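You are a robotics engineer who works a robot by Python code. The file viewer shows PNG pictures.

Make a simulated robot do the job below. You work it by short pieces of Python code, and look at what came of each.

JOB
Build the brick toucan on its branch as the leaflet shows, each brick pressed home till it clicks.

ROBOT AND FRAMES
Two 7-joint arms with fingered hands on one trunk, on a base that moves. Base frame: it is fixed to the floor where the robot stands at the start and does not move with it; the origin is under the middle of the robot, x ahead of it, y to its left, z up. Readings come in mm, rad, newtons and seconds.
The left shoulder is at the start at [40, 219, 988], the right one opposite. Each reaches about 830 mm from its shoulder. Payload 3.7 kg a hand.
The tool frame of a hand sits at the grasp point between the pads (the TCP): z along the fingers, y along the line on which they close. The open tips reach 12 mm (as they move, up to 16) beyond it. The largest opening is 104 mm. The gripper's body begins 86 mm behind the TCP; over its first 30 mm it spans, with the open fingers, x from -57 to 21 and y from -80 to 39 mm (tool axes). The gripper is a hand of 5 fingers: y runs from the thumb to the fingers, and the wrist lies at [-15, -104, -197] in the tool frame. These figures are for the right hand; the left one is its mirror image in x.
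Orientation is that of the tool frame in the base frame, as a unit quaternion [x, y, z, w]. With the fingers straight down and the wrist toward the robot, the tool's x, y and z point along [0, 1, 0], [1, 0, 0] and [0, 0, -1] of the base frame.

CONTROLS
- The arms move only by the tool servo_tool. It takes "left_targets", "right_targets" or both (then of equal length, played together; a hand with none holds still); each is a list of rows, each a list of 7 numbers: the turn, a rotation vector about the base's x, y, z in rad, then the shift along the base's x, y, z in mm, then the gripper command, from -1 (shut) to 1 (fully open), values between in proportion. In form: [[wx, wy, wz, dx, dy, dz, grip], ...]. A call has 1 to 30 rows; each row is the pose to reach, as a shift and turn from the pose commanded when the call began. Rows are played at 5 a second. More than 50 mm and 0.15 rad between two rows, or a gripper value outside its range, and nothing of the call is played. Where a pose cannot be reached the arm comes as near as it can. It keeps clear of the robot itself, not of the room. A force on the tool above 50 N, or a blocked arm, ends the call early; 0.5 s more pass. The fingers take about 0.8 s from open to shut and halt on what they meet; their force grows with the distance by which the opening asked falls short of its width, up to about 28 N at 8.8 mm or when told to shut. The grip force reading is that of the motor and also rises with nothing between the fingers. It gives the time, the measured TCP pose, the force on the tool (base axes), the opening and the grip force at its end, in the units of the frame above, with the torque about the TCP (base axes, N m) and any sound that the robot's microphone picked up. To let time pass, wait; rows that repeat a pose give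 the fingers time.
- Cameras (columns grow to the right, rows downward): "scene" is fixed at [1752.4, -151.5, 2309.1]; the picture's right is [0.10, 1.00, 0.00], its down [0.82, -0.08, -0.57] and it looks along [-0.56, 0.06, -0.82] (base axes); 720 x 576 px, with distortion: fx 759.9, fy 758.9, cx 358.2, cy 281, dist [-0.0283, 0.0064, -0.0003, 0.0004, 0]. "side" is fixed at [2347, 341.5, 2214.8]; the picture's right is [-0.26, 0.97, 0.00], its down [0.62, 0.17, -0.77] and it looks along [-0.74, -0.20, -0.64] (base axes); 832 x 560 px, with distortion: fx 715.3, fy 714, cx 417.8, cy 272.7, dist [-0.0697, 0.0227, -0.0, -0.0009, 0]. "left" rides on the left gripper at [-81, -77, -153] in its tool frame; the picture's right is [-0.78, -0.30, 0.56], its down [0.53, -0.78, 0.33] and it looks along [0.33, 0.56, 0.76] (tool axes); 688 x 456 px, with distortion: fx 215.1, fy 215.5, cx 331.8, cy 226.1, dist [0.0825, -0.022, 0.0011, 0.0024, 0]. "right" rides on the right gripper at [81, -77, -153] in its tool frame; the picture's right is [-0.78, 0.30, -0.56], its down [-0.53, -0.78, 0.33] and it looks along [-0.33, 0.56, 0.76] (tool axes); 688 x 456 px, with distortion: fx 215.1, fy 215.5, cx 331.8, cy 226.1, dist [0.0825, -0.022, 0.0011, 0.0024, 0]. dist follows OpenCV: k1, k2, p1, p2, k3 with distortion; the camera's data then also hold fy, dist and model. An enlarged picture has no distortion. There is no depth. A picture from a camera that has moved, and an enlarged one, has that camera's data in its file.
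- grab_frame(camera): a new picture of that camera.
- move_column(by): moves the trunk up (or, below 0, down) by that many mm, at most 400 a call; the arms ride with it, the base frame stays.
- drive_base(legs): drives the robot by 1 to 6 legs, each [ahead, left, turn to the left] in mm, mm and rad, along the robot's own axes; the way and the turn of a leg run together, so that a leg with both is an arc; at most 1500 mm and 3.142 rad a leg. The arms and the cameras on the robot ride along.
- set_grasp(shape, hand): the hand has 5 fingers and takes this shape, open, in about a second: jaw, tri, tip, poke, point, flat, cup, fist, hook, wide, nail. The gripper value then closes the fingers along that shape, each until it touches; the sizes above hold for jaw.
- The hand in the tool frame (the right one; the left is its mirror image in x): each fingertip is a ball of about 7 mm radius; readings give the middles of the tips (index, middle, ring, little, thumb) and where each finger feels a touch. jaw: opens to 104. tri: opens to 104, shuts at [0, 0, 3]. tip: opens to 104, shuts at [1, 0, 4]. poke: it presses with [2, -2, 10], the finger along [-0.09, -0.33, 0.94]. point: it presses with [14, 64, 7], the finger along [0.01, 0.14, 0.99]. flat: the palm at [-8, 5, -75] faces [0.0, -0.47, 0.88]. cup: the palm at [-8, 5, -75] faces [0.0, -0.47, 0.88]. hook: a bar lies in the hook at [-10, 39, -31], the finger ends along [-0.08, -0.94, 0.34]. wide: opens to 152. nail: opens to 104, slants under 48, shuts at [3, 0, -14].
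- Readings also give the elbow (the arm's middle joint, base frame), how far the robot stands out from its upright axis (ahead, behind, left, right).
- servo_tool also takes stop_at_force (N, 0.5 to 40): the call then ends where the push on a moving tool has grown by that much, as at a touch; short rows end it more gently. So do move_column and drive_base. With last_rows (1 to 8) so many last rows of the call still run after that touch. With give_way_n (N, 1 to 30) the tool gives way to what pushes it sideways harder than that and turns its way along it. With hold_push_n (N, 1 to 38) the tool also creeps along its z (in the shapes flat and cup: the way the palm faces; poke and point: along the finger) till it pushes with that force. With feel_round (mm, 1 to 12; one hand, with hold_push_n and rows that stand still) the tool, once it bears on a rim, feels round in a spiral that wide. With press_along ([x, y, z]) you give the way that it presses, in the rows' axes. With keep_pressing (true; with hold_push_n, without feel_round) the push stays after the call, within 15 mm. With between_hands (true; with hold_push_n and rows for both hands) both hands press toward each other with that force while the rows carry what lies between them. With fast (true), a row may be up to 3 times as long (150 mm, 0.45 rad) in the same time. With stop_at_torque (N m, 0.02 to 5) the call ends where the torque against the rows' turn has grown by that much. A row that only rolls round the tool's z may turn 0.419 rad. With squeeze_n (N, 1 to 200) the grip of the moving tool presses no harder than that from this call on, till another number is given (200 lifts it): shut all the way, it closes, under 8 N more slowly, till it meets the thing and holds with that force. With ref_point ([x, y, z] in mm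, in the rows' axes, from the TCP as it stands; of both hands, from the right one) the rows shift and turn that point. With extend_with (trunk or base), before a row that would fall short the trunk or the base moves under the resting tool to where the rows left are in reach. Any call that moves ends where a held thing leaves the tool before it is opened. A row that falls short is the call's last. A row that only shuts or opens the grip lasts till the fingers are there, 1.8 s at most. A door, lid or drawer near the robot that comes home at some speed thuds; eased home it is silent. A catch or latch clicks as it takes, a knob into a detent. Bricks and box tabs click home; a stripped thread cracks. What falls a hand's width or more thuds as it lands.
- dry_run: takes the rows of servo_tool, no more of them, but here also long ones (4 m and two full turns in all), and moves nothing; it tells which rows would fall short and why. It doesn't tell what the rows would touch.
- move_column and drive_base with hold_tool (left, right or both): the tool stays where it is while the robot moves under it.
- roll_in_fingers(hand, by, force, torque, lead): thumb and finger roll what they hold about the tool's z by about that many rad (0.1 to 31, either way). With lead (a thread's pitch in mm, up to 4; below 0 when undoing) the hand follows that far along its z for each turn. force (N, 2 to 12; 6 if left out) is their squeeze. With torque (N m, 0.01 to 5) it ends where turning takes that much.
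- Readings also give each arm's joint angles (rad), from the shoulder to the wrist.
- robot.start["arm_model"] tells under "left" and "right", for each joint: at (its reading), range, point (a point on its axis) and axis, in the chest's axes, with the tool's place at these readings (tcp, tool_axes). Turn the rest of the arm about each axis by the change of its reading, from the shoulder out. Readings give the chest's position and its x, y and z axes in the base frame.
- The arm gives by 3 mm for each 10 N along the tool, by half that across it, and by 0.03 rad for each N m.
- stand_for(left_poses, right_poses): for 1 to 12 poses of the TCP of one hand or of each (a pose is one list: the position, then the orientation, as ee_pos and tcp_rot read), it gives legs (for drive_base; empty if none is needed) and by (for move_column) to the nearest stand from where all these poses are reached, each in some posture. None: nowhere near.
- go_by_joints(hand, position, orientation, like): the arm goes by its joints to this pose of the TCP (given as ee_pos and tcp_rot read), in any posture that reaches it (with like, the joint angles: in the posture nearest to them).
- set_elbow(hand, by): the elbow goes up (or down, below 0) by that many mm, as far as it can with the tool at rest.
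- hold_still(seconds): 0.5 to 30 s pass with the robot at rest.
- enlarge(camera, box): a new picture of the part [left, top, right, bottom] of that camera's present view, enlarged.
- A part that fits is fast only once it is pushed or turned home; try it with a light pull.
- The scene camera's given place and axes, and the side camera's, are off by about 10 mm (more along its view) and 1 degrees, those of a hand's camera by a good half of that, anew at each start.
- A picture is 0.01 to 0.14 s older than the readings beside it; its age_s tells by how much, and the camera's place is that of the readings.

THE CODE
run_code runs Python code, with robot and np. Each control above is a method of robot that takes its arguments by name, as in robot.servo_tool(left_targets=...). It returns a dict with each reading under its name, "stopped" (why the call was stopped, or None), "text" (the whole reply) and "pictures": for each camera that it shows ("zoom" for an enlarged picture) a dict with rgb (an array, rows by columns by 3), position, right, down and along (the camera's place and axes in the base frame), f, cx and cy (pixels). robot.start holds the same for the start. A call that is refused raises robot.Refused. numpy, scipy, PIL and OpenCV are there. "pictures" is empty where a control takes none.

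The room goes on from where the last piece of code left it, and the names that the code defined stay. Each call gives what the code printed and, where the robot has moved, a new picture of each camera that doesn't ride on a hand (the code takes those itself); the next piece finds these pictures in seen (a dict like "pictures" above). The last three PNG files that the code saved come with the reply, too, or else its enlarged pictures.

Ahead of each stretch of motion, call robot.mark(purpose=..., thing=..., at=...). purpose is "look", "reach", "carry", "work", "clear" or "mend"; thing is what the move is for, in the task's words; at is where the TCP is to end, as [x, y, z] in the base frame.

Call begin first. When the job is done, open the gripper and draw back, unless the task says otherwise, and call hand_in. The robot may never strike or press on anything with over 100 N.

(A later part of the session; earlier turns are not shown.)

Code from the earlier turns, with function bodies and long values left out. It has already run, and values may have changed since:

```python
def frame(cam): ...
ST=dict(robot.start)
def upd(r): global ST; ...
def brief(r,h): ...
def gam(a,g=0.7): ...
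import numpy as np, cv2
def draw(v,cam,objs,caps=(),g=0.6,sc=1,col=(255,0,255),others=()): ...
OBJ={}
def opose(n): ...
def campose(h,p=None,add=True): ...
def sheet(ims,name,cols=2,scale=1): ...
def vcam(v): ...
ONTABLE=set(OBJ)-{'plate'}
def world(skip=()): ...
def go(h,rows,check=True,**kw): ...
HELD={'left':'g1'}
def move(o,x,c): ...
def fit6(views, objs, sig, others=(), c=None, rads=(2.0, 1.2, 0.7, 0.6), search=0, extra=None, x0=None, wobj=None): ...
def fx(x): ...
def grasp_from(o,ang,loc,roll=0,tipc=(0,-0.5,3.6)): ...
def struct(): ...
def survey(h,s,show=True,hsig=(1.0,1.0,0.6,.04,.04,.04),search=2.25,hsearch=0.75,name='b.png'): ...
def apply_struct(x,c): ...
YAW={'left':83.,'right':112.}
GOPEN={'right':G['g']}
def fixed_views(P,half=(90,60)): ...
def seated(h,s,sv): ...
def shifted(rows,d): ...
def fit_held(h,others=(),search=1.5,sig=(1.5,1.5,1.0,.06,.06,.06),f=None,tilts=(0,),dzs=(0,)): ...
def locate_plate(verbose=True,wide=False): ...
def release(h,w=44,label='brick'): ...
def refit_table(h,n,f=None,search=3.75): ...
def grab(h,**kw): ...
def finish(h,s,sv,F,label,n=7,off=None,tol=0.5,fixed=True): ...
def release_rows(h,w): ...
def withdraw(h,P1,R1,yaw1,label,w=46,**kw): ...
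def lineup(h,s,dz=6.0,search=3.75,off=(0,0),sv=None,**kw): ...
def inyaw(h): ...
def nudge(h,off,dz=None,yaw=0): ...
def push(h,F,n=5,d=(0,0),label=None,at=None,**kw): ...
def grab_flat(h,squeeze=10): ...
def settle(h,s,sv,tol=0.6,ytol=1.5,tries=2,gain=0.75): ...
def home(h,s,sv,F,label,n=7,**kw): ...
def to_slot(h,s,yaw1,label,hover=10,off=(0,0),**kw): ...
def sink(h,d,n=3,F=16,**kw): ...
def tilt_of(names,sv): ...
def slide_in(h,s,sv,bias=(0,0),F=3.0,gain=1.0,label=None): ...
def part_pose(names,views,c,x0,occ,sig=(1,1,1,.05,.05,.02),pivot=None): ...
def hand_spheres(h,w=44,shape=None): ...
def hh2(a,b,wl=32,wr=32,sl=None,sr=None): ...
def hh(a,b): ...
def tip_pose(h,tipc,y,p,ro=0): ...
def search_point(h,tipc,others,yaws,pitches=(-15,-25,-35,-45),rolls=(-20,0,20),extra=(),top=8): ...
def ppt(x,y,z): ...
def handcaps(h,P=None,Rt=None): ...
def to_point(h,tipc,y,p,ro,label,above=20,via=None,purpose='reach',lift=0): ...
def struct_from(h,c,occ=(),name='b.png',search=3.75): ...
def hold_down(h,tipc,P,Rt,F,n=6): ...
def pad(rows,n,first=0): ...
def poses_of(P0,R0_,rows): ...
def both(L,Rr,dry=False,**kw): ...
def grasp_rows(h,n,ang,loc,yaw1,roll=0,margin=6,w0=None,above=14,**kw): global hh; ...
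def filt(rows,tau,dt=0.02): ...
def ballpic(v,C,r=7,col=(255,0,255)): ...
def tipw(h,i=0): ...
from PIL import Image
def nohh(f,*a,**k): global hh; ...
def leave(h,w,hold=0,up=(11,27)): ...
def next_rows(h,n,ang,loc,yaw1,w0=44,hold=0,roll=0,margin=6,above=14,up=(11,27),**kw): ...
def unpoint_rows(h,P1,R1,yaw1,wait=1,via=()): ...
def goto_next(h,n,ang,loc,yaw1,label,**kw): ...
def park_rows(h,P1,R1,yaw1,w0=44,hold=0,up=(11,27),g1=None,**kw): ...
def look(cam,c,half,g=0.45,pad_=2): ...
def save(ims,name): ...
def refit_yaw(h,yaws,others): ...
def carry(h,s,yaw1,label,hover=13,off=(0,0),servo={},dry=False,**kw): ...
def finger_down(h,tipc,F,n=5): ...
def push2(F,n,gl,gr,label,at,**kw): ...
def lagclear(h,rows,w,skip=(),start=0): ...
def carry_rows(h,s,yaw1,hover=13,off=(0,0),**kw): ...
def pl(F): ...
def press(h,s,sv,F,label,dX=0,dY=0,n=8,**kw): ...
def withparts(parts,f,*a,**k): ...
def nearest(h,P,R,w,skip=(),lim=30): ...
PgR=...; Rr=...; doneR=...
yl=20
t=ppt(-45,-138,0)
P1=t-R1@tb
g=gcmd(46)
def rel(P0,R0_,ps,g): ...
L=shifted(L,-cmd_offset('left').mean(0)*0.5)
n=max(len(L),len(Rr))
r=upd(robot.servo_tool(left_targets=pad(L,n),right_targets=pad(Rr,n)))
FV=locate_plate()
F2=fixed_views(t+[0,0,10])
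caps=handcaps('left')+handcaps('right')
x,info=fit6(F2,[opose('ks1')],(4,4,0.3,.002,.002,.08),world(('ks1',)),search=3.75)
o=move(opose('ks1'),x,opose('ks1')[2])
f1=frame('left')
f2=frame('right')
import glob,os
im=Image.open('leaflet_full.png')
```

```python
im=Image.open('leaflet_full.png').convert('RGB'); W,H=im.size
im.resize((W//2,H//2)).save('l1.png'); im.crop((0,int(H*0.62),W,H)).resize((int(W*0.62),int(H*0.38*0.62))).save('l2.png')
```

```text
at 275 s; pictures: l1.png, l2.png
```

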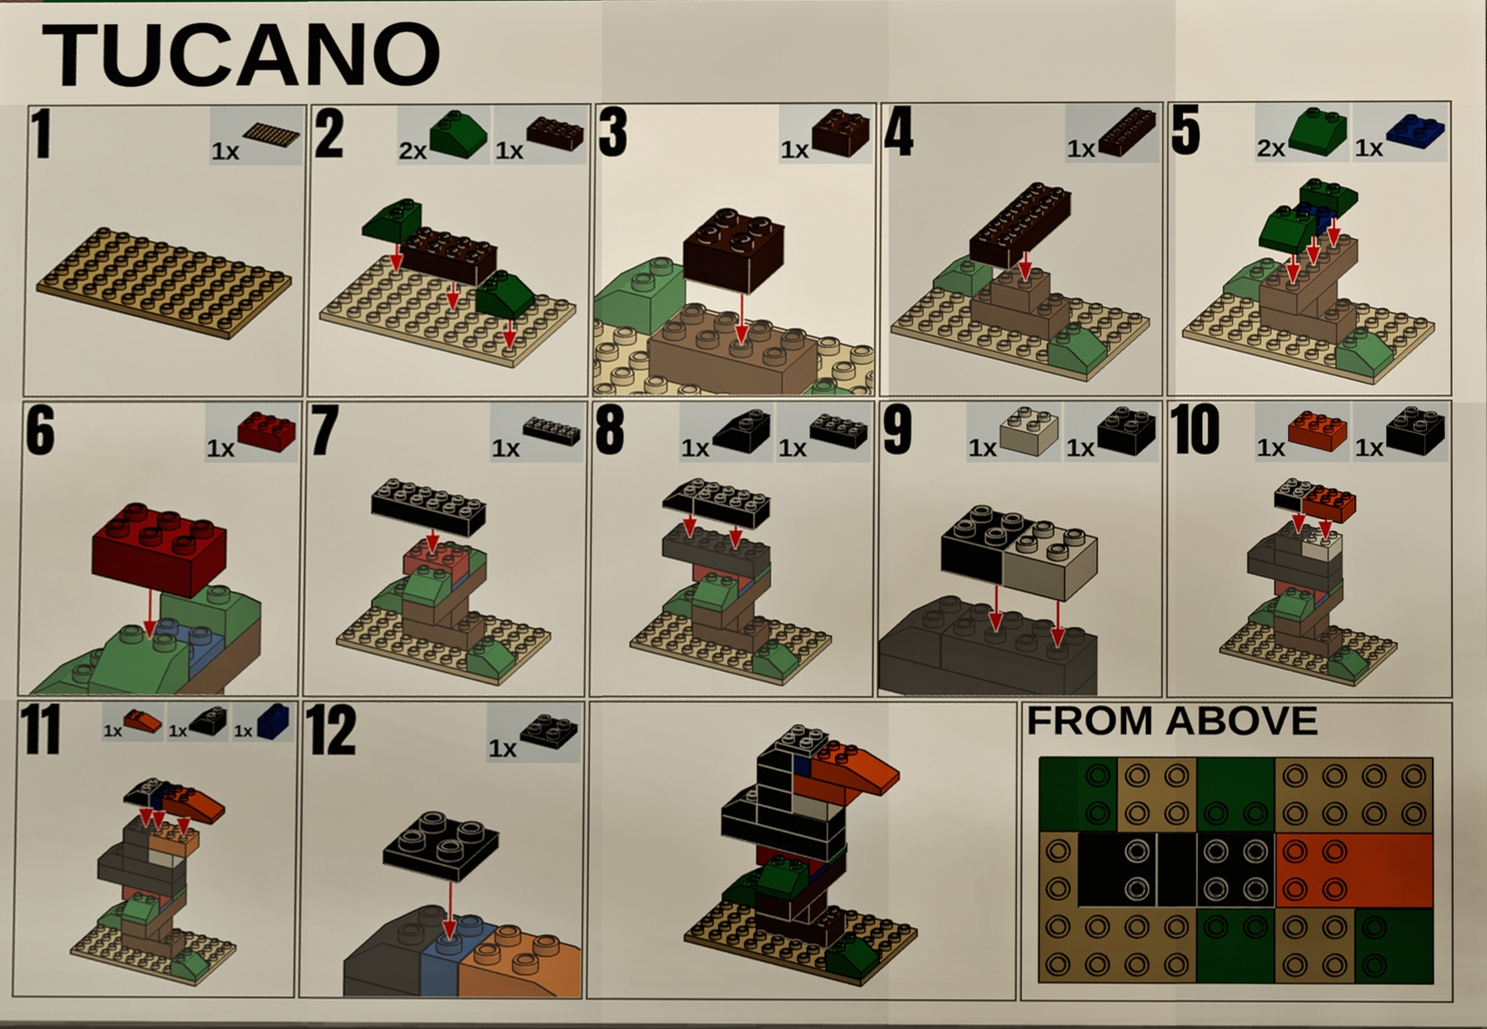

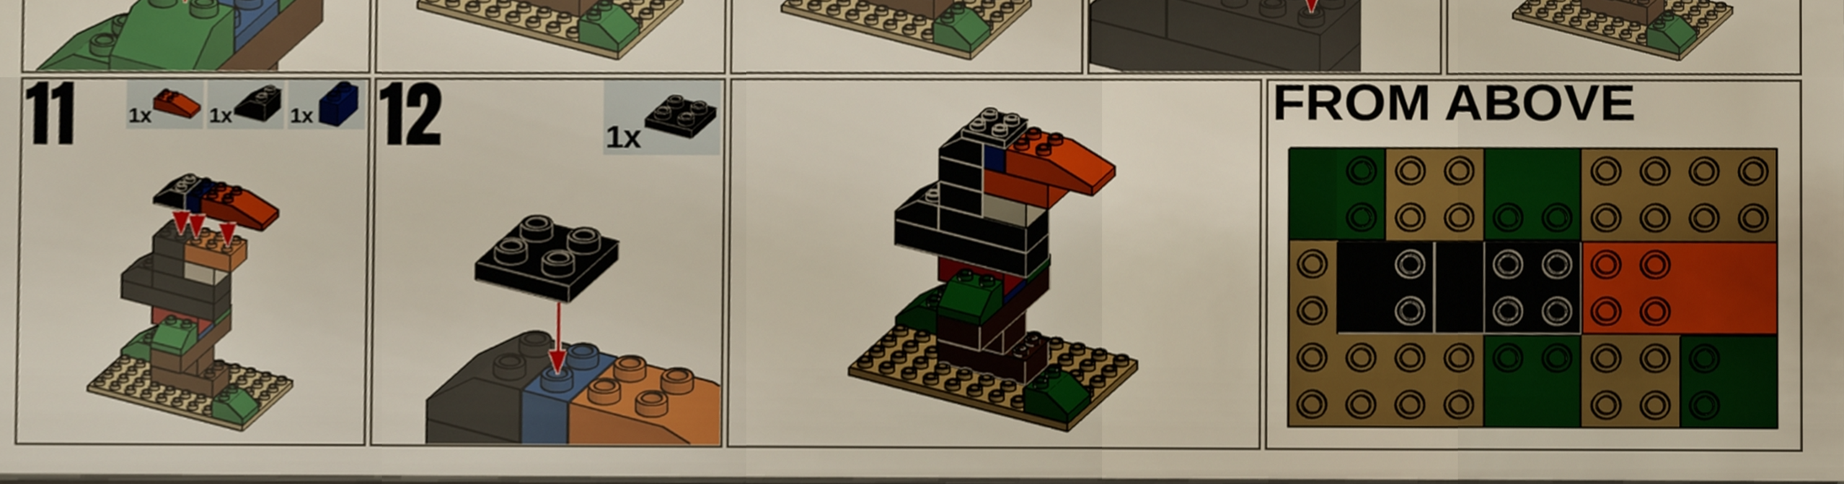

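```python
robot.mark(purpose='reach',thing='black 2x2 brick',at=[float(x) for x in PgR])
v,o=grab('right',squeeze=16); print(inyaw('right'))
v,o=fit_held('right',sig=(1.5,1.5,0.7,.03,.03,.06),others=world(),search=1.5); print(inyaw('right'))
sheet([draw(v,vcam(v),[o],v['caps'],g=0.45)],'a.png',cols=1)
Rr,Ps,doneR=carry_rows('right','kB',119,hover=13,off=(0,0),lift=120,drop=36,need=16)
```

```text
k2 on table [0.51, -0.02, 0.46, 0.04, -0.0, 0.41] {'n': 185, 'inl': 0.71, 'sd': [0.06, 0.16, 0.25, 0.11, 0.11, 0.18]}
to go (tool axes) [ 1.29  1.85 15.38]
t 277.6 stop: None | pos [875.8, -89.4, 757.7] F [0.3, 0.7, 0.3] T [0.02, 0.0, 0.01] w 26.1 ff 15.6 {}
grasp error (tool axes) [0.01 1.36 1.2 ] [0.4, 18.9, 4.0] [0.1, -21.5, 2.7] [[-0.5, 14.3, 3.9], None, None, None, [0.4, -17.5, 3.3]]
held 0 0 [-0.35, -0.37, -0.03, 0.09, -0.41, -0.13] {'n': 120, 'inl': 0.72, 'sd': [0.07, 0.25, 0.32, 0.4, 0.35, 0.29]} in tool [ 2.88 -2.03 16.44]
0.18
held 0 0 [0.01, 0.01, -0.01, 0.03, -0.02, 0.03] {'n': 138, 'inl': 0.7, 'sd': [0.07, 0.26, 0.34, 0.38, 0.33, 0.27]} in tool [ 2.86 -2.03 16.45]
0.15
seat tool [680.25 -11.2  903.36] [118.13  -0.32   0.53] finger room at seat 2.8
plan rows 10 extra 0 clear [31, 54, 81, 91, 61, 32, 26, 32, 21, 9] leaf 92 other hand 999
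lagged [23, 25, 28, 32, 42, 54, 68, 82, 89, 71, 55, 37, 26, 23, 24, 24, 20, 15, 12, 10, 9, 9] leaf 92
at 278 s; pictures: scene, side, a.png
```

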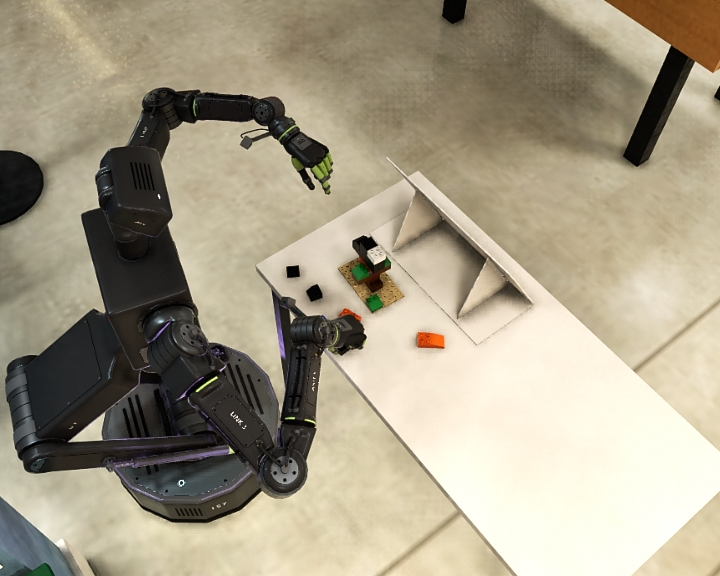

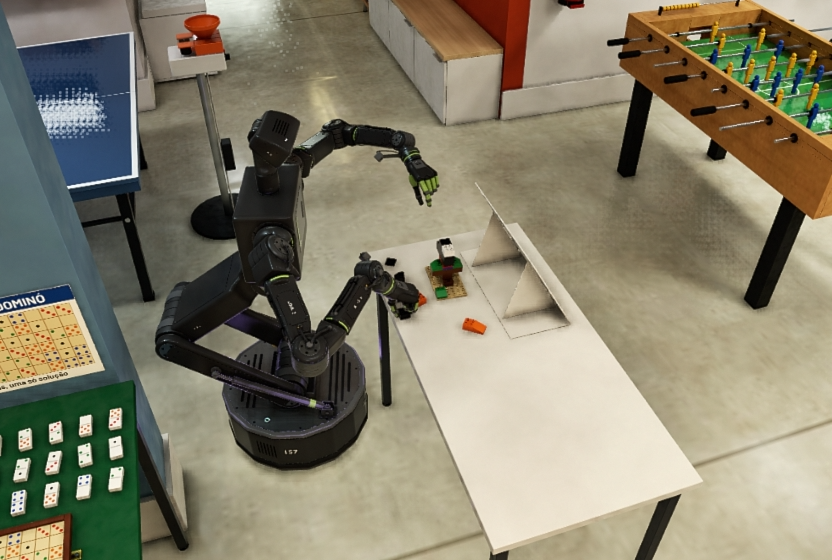

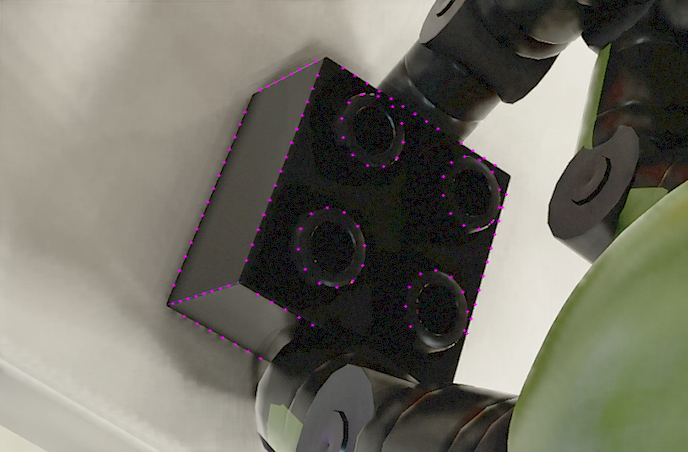

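```python
def run1(h,rows,purpose,label,at,done,**kw):
    o='left' if h=='right' else 'right'; po=campose(o)
    hc=min(hh(*((p,po) if h=='left' else (po,p))) for p in poses_of(*campose(h),rows)); print('other hand',round(hc)); assert hc>25
    r=robot.dry_run(**{h+'_targets':rows})
    if 'every row is in reach' not in r['text']: raise RuntimeError(r['text'])
    robot.mark(purpose=purpose,thing=label,at=[float(x) for x in at]); r=go(h,rows,check=False,**kw); done(); return r
r=run1('right',Rr,'carry','black 2x2 brick',Ps,doneR)
sv=survey('right','kB',search=4.5,hsearch=1.5); print(inyaw('right'))
```

```text
other hand 153
t 280.0 stop: None | pos [680.5, -11.4, 916.2] F [-0.9, -0.1, -0.7] T [0.02, -0.03, -0.01] w 25.6 ff 16.1 {}
held 0 0 [-0.04, 0.3, -0.09, -0.24, -0.12, -0.23] {'n': 125, 'inl': 0.82, 'sd': [0.08, 0.25, 0.32, 0.4, 0.3, 0.24]} in tool [ 2.77 -1.79 16.52]
struct [1.47, -0.61, -0.16, -0.21, 0.4, 0.02] {'n': 2090, 'inl': 0.69, 'sd': [0.04, 0.06, 0.12, 0.02, 0.02, 0.03]} 
 brick off seat (plate XYZ) [ 0.33  1.53 12.07] turn [-0.59 -0.69 -0.22]
0.38
at 280 s; pictures: scene, side, b.png
```

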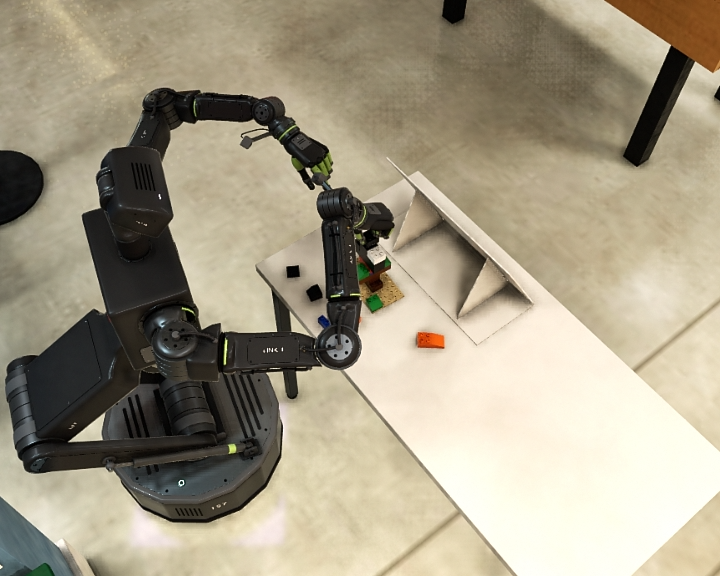

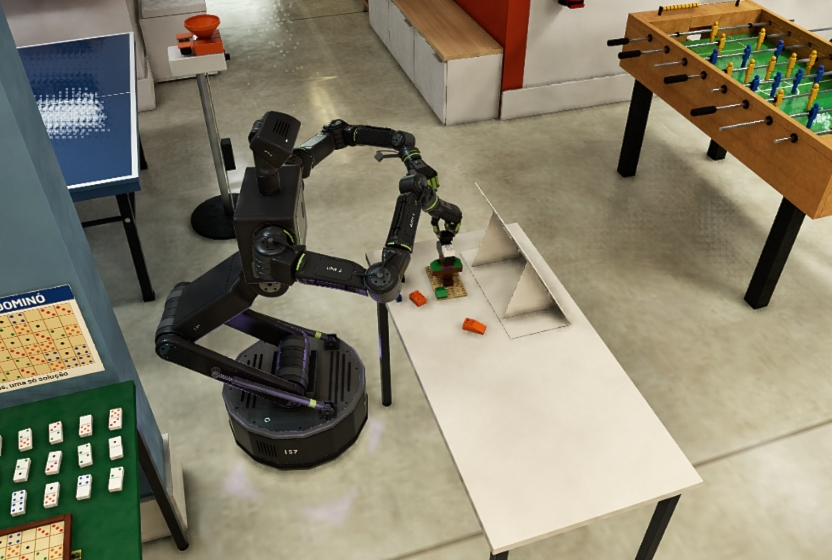

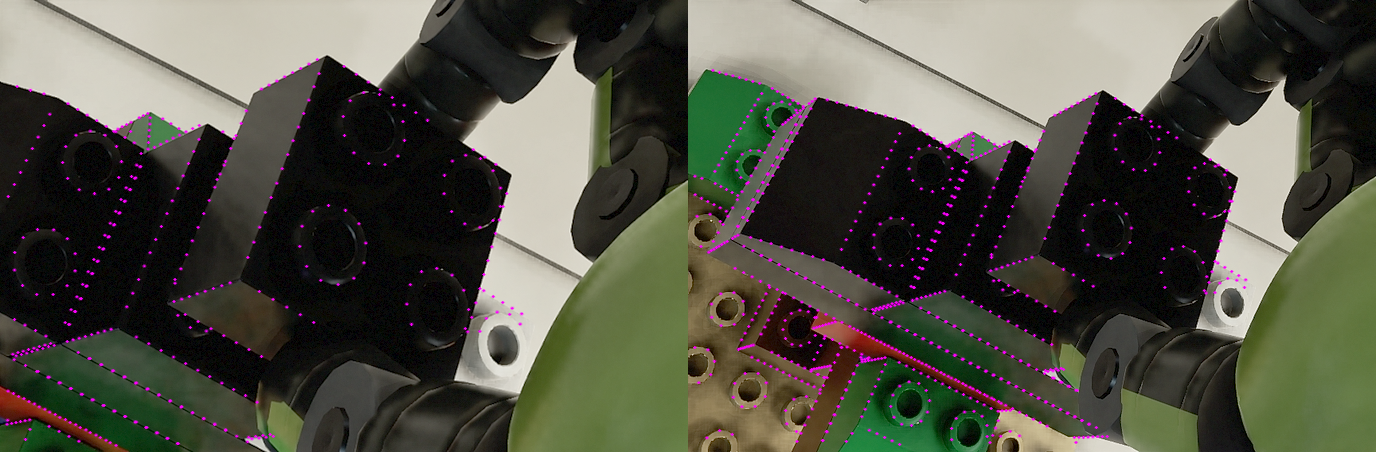

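```python
sv=lineup('right','kB',dz=6.2,off=(-0.4,0),sv=sv); print(inyaw('right'))
save([look('left',ppt(-10,0,75),(50,40,75),g=0.45),look('left',ppt(-16,0,55),(20,20,35),g=0.45)],'c.png')
```

```text
t 280.7 stop: None | pos [679.8, -12.4, 910.9] F [-0.5, 0.6, 0.3] T [0.0, 0.01, -0.01] w 25.6 ff 16.0 {}
held 0 0 [0.01, 0.08, -0.08, 0.01, -0.0, 0.01] {'n': 123, 'inl': 0.85, 'sd': [0.08, 0.26, 0.33, 0.4, 0.3, 0.22]} in tool [ 2.72 -1.72 16.6 ]
struct [-0.12, 2.03, 0.63, -0.12, 0.41, -0.02] {'n': 2079, 'inl': 0.7, 'sd': [0.04, 0.06, 0.12, 0.03, 0.02, 0.03]} 
 brick off seat (plate XYZ) [-0.55  0.83  6.35] turn [ 0.03  0.09 -0.23]
0.38
at 281 s; pictures: scene, side, b.png, c.png
```

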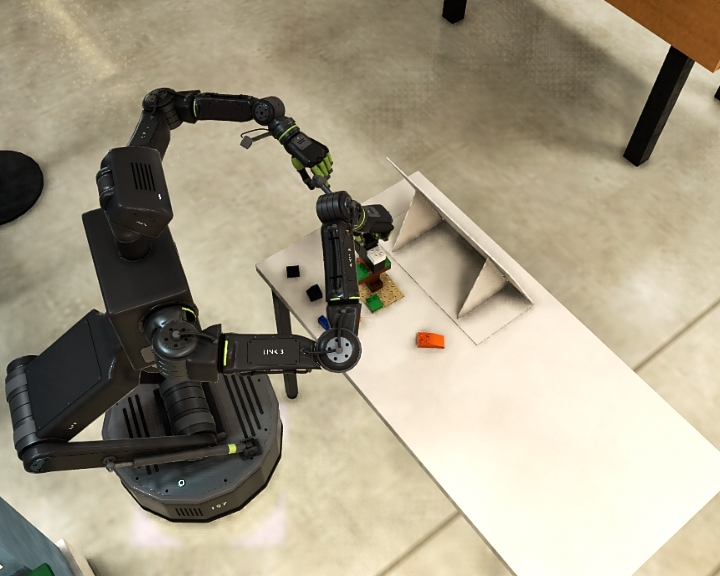

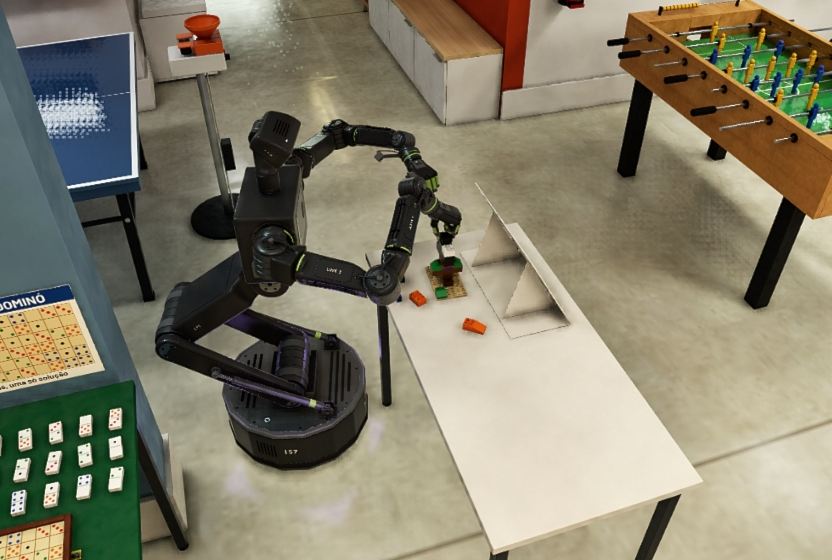

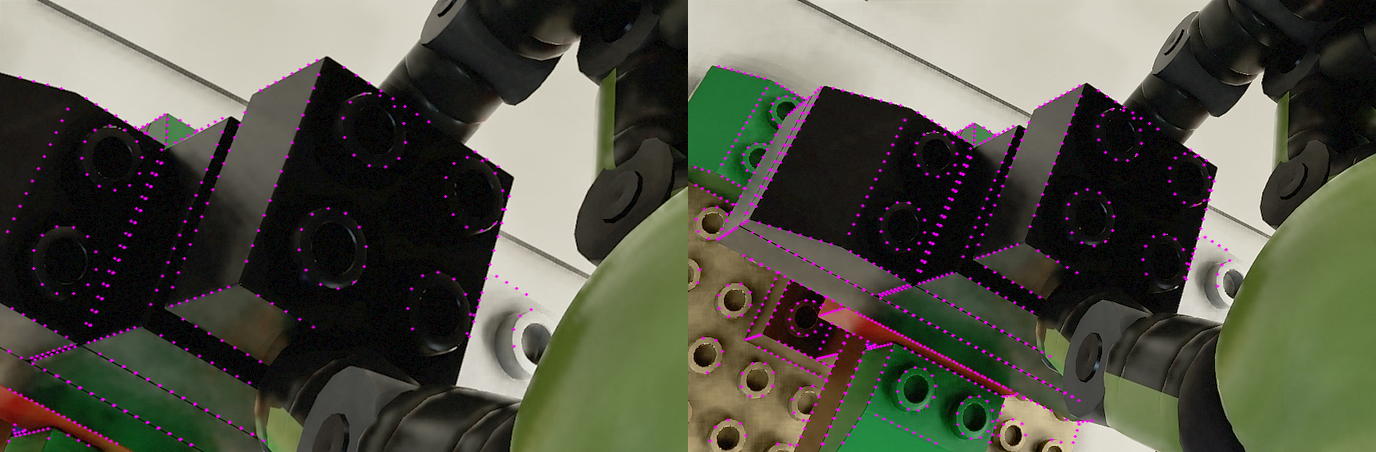

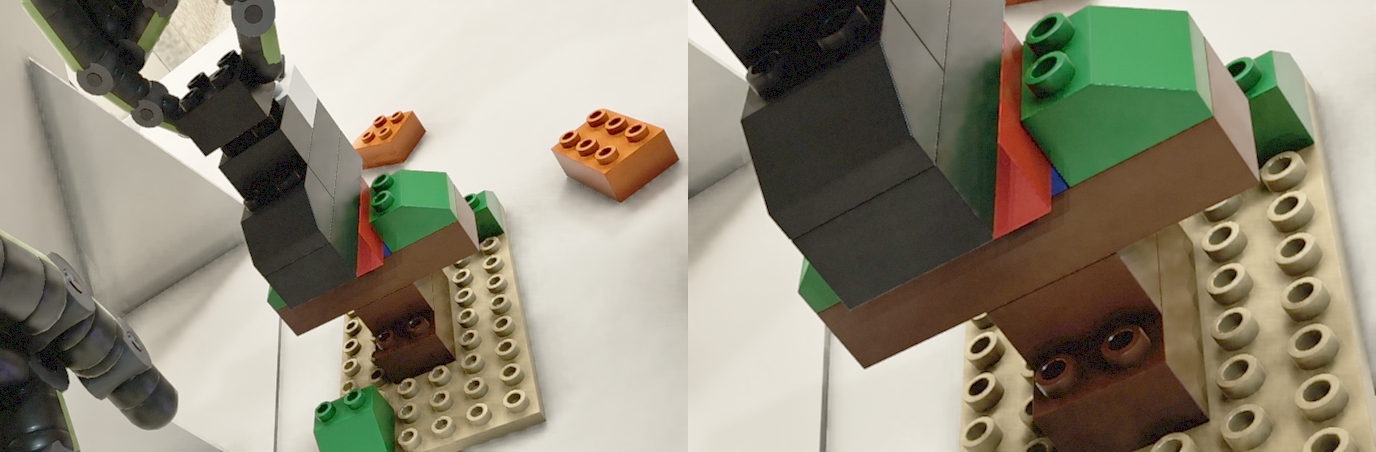

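```python
apply_struct(sv['x'],sv['c'])
sv=slide_in('right','kB',sv,F=3,gain=1.0,label='black 2x2 brick'); print(pl(ST['right_force']))
```

```text
t 281.7 stop: None | pos [679.5, -11.4, 907.0] F [0.2, 1.2, 1.8] T [0.02, 0.0, 0.02] w 25.6 ff 16.1 {}
[] None [0.4, 18.9, 4.0] [0.3, -21.0, 3.0]
held 0 0 [0.08, 0.14, 0.14, 0.38, -0.5, 0.16] {'n': 120, 'inl': 0.85, 'sd': [0.08, 0.29, 0.38, 0.41, 0.3, 0.22]} in tool [ 2.43 -1.62 16.49]
struct [1.95, -0.65, 0.36, -0.01, 0.38, 0.08] {'n': 1995, 'inl': 0.71, 'sd': [0.04, 0.07, 0.12, 0.03, 0.02, 0.03]} 
 brick off seat (plate XYZ) [ 0.28 -0.12  3.26] turn [ 0.05 -0.4  -0.13]
[0.7 1.  1.8]
at 282 s; pictures: scene, side, b.png
```

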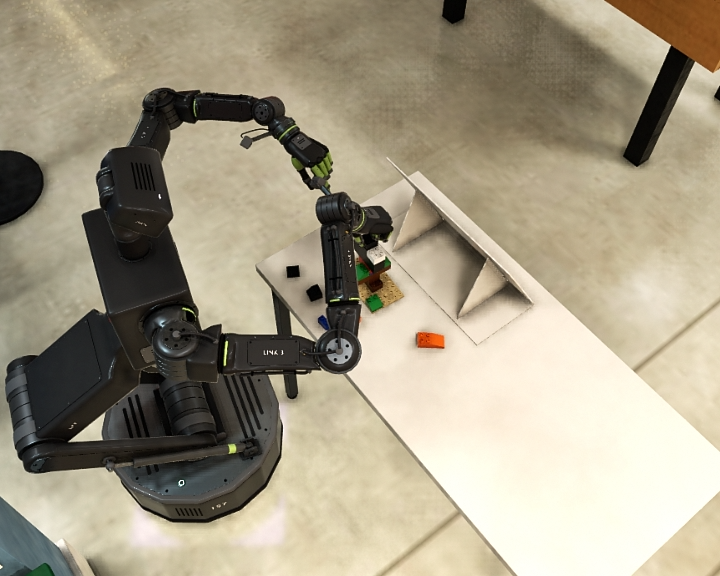

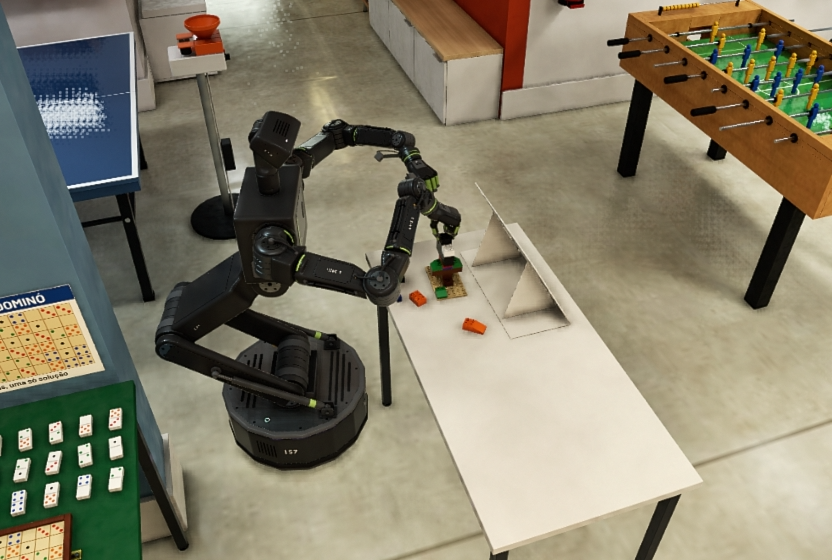

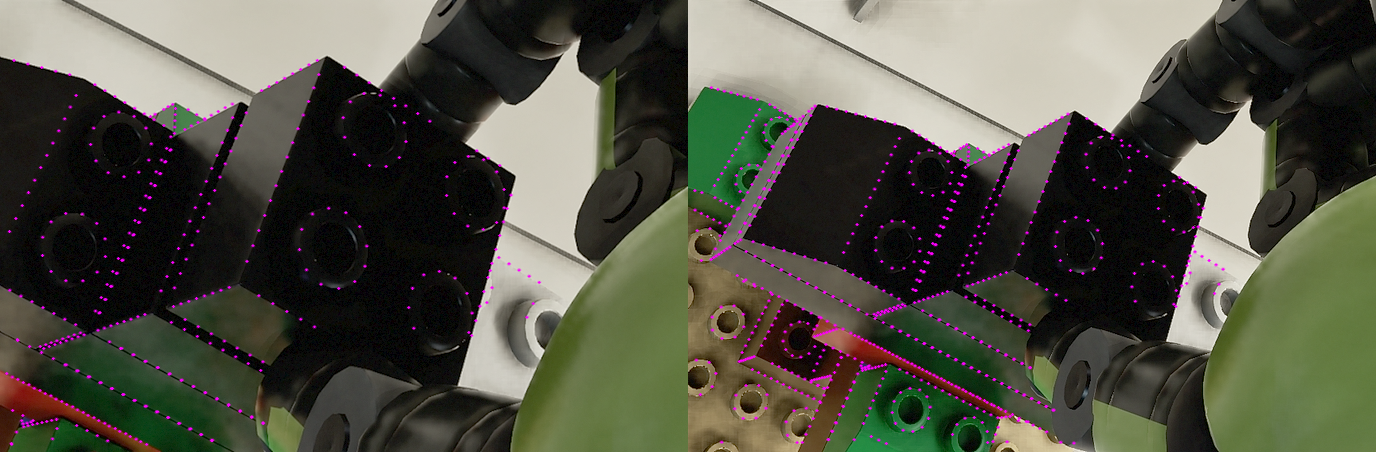

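```python
apply_struct(sv['x'],sv['c'])
sv=press('right','kB',sv,15.5,'black 2x2 brick',dX=1.6,dY=-0.1,squeeze_n=19,n=8)
```

```text
t 283.5 stop: None | pos [682.1, -12.8, 901.0] F [0.4, -1.2, 14.9] T [-0.05, 0.01, -0.08] w 27.8 ff 19.5 {'heard': 'click'}
['heard: click'] [-0.22, -0.2, 13.2] [3.1, 19.1, 3.6] [1.9, -21.3, 2.3]
force on tool, plate axes [-0.2 -1.2 14.9] [-0.3 -0.1 13.2]
held 0 0 [-2.26, -1.07, 1.09, 0.38, -0.88, 1.41] {'n': 118, 'inl': 0.85, 'sd': [0.09, 0.36, 0.44, 0.51, 0.31, 0.23]} in tool [ 4.7  -1.56 15.5 ]
struct [-0.49, -0.85, -0.07, 0.18, -0.09, 0.11] {'n': 1906, 'inl': 0.6, 'sd': [0.05, 0.08, 0.14, 0.03, 0.03, 0.03]} 
 brick off seat (plate XYZ) [-0.05  0.32 -0.85] turn [ 0.38 -0.73  1.1 ]
HEARD click
at 284 s; pictures: scene, side, b.png
```

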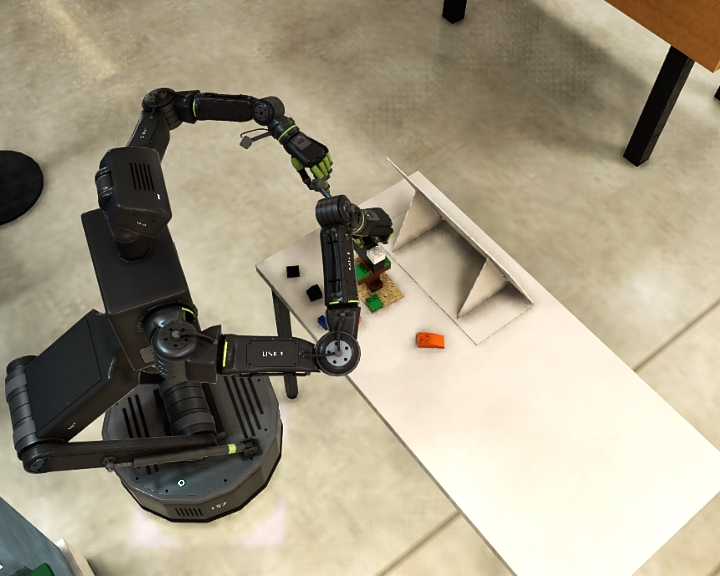

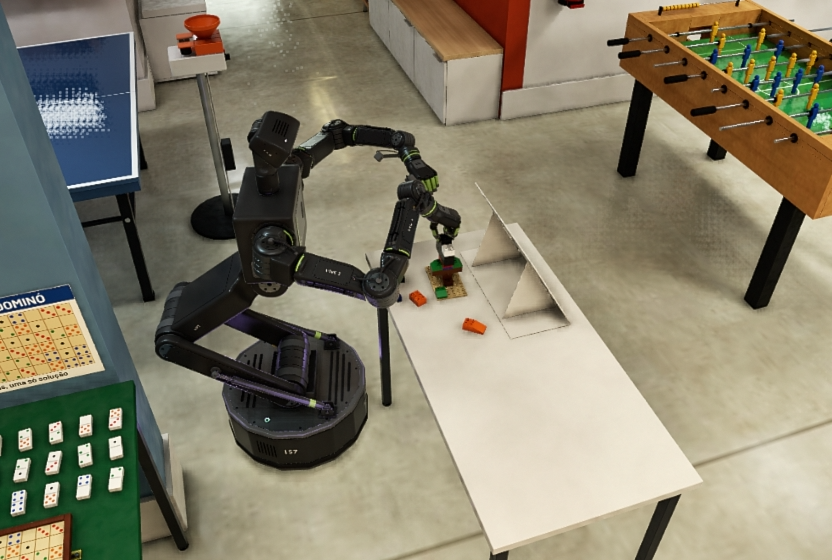

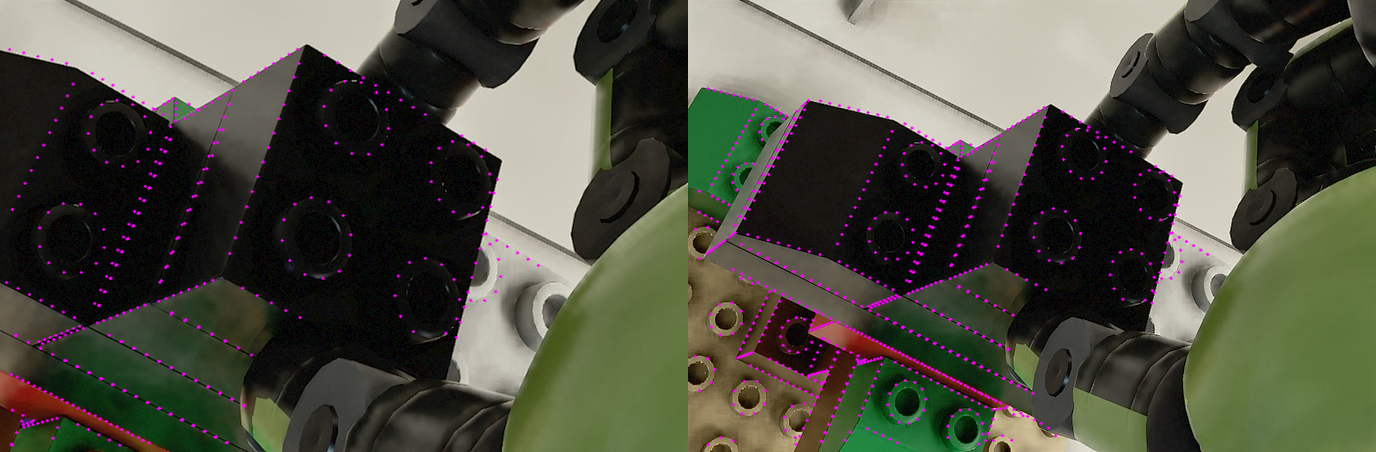

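```python
seated('right','kB',sv); FV=locate_plate()
Rr,PgR,doneR=next_rows('right','o23',90,(-8.5,0,14),141,w0=46,up=(12,30),lift=18,need=9,side0=(20,-25),mid=[ppt(70,-125,190)],side1=(10,-10),drop=50)
c=lagclear('right',Rr,46,('o23',),40); nearest('right',*grasp_from(opose('o23'),90,(-8.5,0,14),0),44,('o23',))
assert min(c[5:])>11
r=run1('right',Rr,'reach','orange 2x3 brick',PgR,doneR); print(r.get('heard'))
FV=locate_plate()
sheet([draw(v,vcam(v),struct(),v['caps'])[:563] for v in FV],'a.png')
```

```text
plate [0.2, 0.3, -0.23, 0.06, -0.21, -0.15] {'n': 3977, 'inl': 0.68, 'sd': [0.08, 0.04, 0.09, 0.02, 0.03, 0.04]} -> [692.77  -6.98] 28.02
o23 yaw 141.0 finger room 12.6
plan rows 9 extra 0 clear [22, 25, 46, 66, 69, 54, 37, 19, 13] leaf 94 other hand 999
right lagged [5, 5, 7, 10, 14, 18, 20, 26, 39, 50, 56, 58, 60, 51, 43, 37, 28, 19, 15, 14, 13, 13] leaf 93
[('b12', 13, [0.0, -36.0, -20.0]), ('plate', 27, [1.0, 29.0, 3.0]), ('gR', 21, [2.0, 35.0, -18.0]), ('n26', 26, [3.0, 38.0, -42.0]), ('gF', 26, [3.0, 38.0, -42.0])]
other hand 149
t 286.8 stop: None | pos [792.7, -74.3, 769.8] F [-0.6, -0.2, 0.3] T [0.01, 0.01, 0.0] w 43.2 ff 0.0 {}
None
plate [-0.11, 0.02, -0.26, 0.07, -0.14, -0.02] {'n': 3932, 'inl': 0.65, 'sd': [0.08, 0.04, 0.09, 0.02, 0.03, 0.04]} -> [692.66  -6.96] 28.0
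at 287 s; pictures: scene, side, a.png
```

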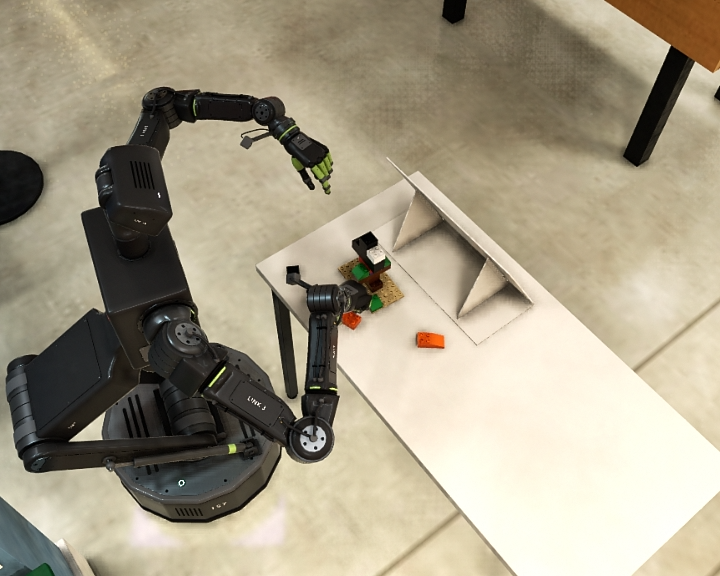

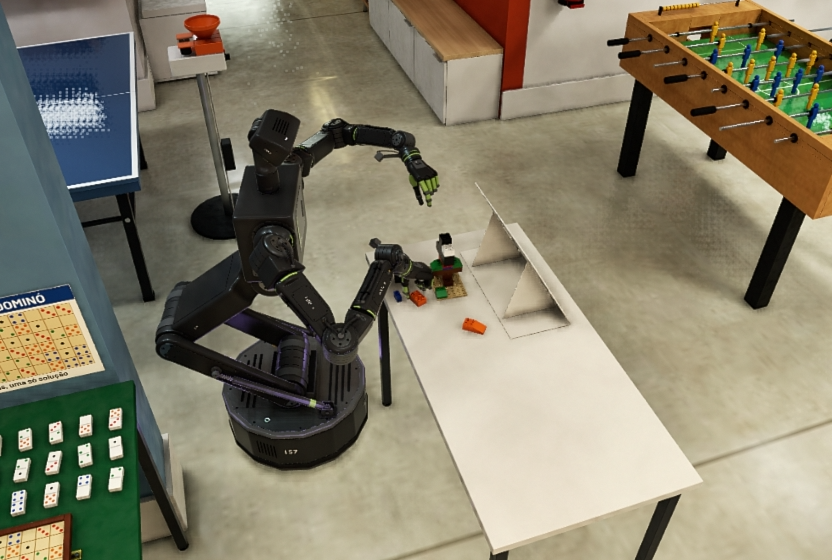

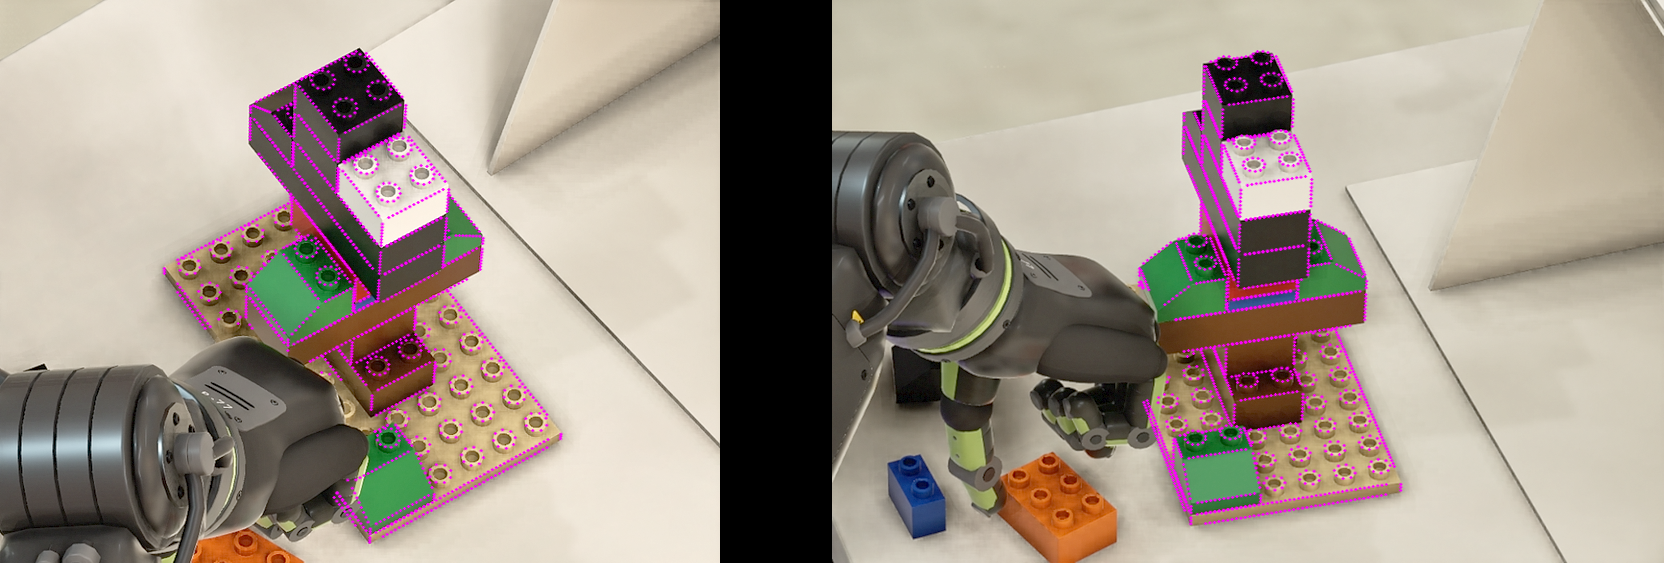

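```python
v,o=grab('right',squeeze=16); print(inyaw('right'))
v,o=fit_held('right',sig=(1.5,1.5,0.7,.03,.03,.06),others=world(),search=1.5); print(inyaw('right'))
sheet([draw(v,vcam(v),[o],v['caps'],g=0.7)],'a.png',cols=1)
Rr,Ps,doneR=carry_rows('right','o23',119,hover=14,off=(5,0),lift=60,side0=(6,-8),mid=[ppt(70,-95,190)],side1=(12,3),drop=28,need=12)
```

```text
o23 on table [0.2, 0.81, 0.5, 0.02, 0.04, -0.02] {'n': 210, 'inl': 0.77, 'sd': [0.05, 0.18, 0.23, 0.1, 0.1, 0.11]}
to go (tool axes) [-0.85 -1.6  13.36]
t 288.6 stop: None | pos [795.5, -74.7, 758.0] F [0.2, -0.2, -0.3] T [-0.03, -0.02, 0.02] w 28.8 ff 16.1 {}
grasp error (tool axes) [-0.58 -1.32  0.51] [0.9, 20.4, 4.1] [0.7, -20.3, 3.5] [[0.4, 15.7, 3.6], None, None, None, [0.5, -14.5, 2.8]]
held 0 0 [1.08, -0.7, 0.12, -0.82, 0.89, 0.84] {'n': 159, 'inl': 0.8, 'sd': [0.05, 0.26, 0.33, 0.29, 0.29, 0.22]} in tool [-7.7  -0.22 17.17]
-0.86
held 0 0 [0.02, -0.1, 0.12, -0.07, 0.02, 0.0] {'n': 160, 'inl': 0.75, 'sd': [0.06, 0.29, 0.36, 0.28, 0.29, 0.21]} in tool [-7.62 -0.31 17.06]
-0.86
seat tool [706.49   1.01 903.79] [117.15   0.4   -1.46] finger room at seat 5.0
plan rows 9 extra 0 clear [17, 39, 54, 56, 48, 33, 24, 10, 5] leaf 97 other hand 999
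lagged [14, 15, 15, 19, 28, 42, 49, 53, 49, 45, 36, 30, 25, 22, 16, 11, 8, 7, 6, 5] leaf 95
at 289 s; pictures: scene, side, a.png
```

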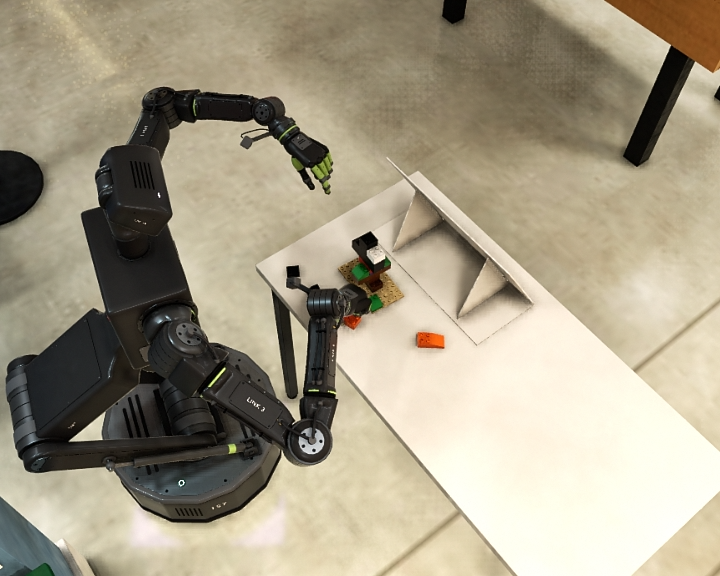

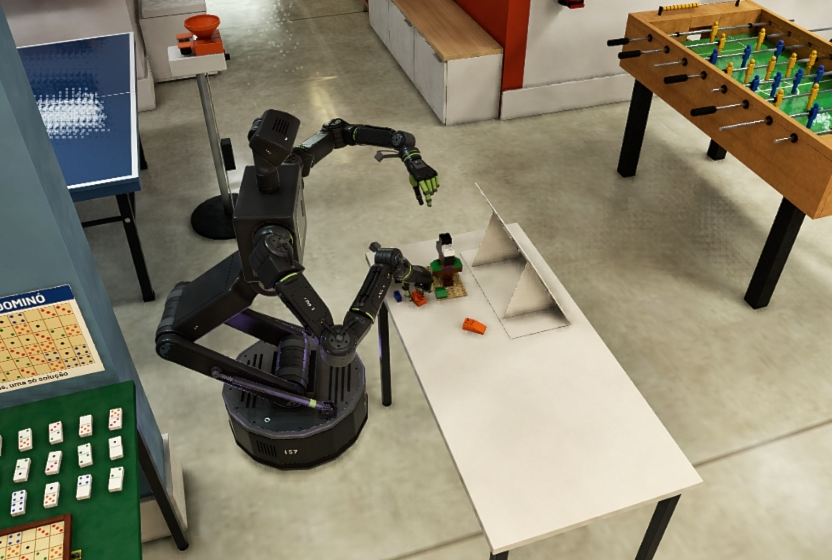

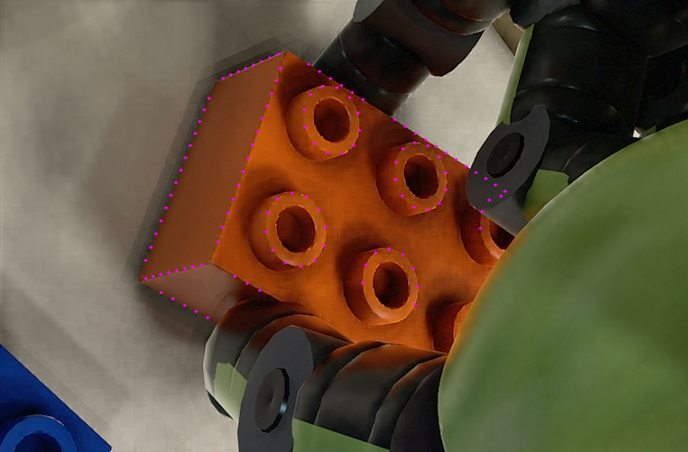

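```python
r=run1('right',Rr,'carry','orange 2x3 brick',Ps,doneR)
sv=survey('right','o23',search=4.5,hsearch=1.5); print(inyaw('right'))
```

```text
other hand 169
t 290.9 stop: None | pos [709.7, 2.3, 918.5] F [0.1, 0.0, 0.7] T [0.01, -0.02, -0.03] w 26.7 ff 16.0 {}
held 0 0 [0.25, 0.23, -0.0, -0.28, -0.64, -0.74] {'n': 164, 'inl': 0.85, 'sd': [0.09, 0.23, 0.3, 0.24, 0.25, 0.15]} in tool [-8.05 -0.45 17.01]
struct [-0.01, -0.98, -0.58, 0.05, -0.12, 0.18] {'n': 2285, 'inl': 0.5, 'sd': [0.04, 0.07, 0.15, 0.03, 0.02, 0.03]} 
 brick off seat (plate XYZ) [ 5.21 -0.5  14.2 ] turn [-0.44 -0.47 -0.72]
-0.13
at 291 s; pictures: scene, side, b.png
```

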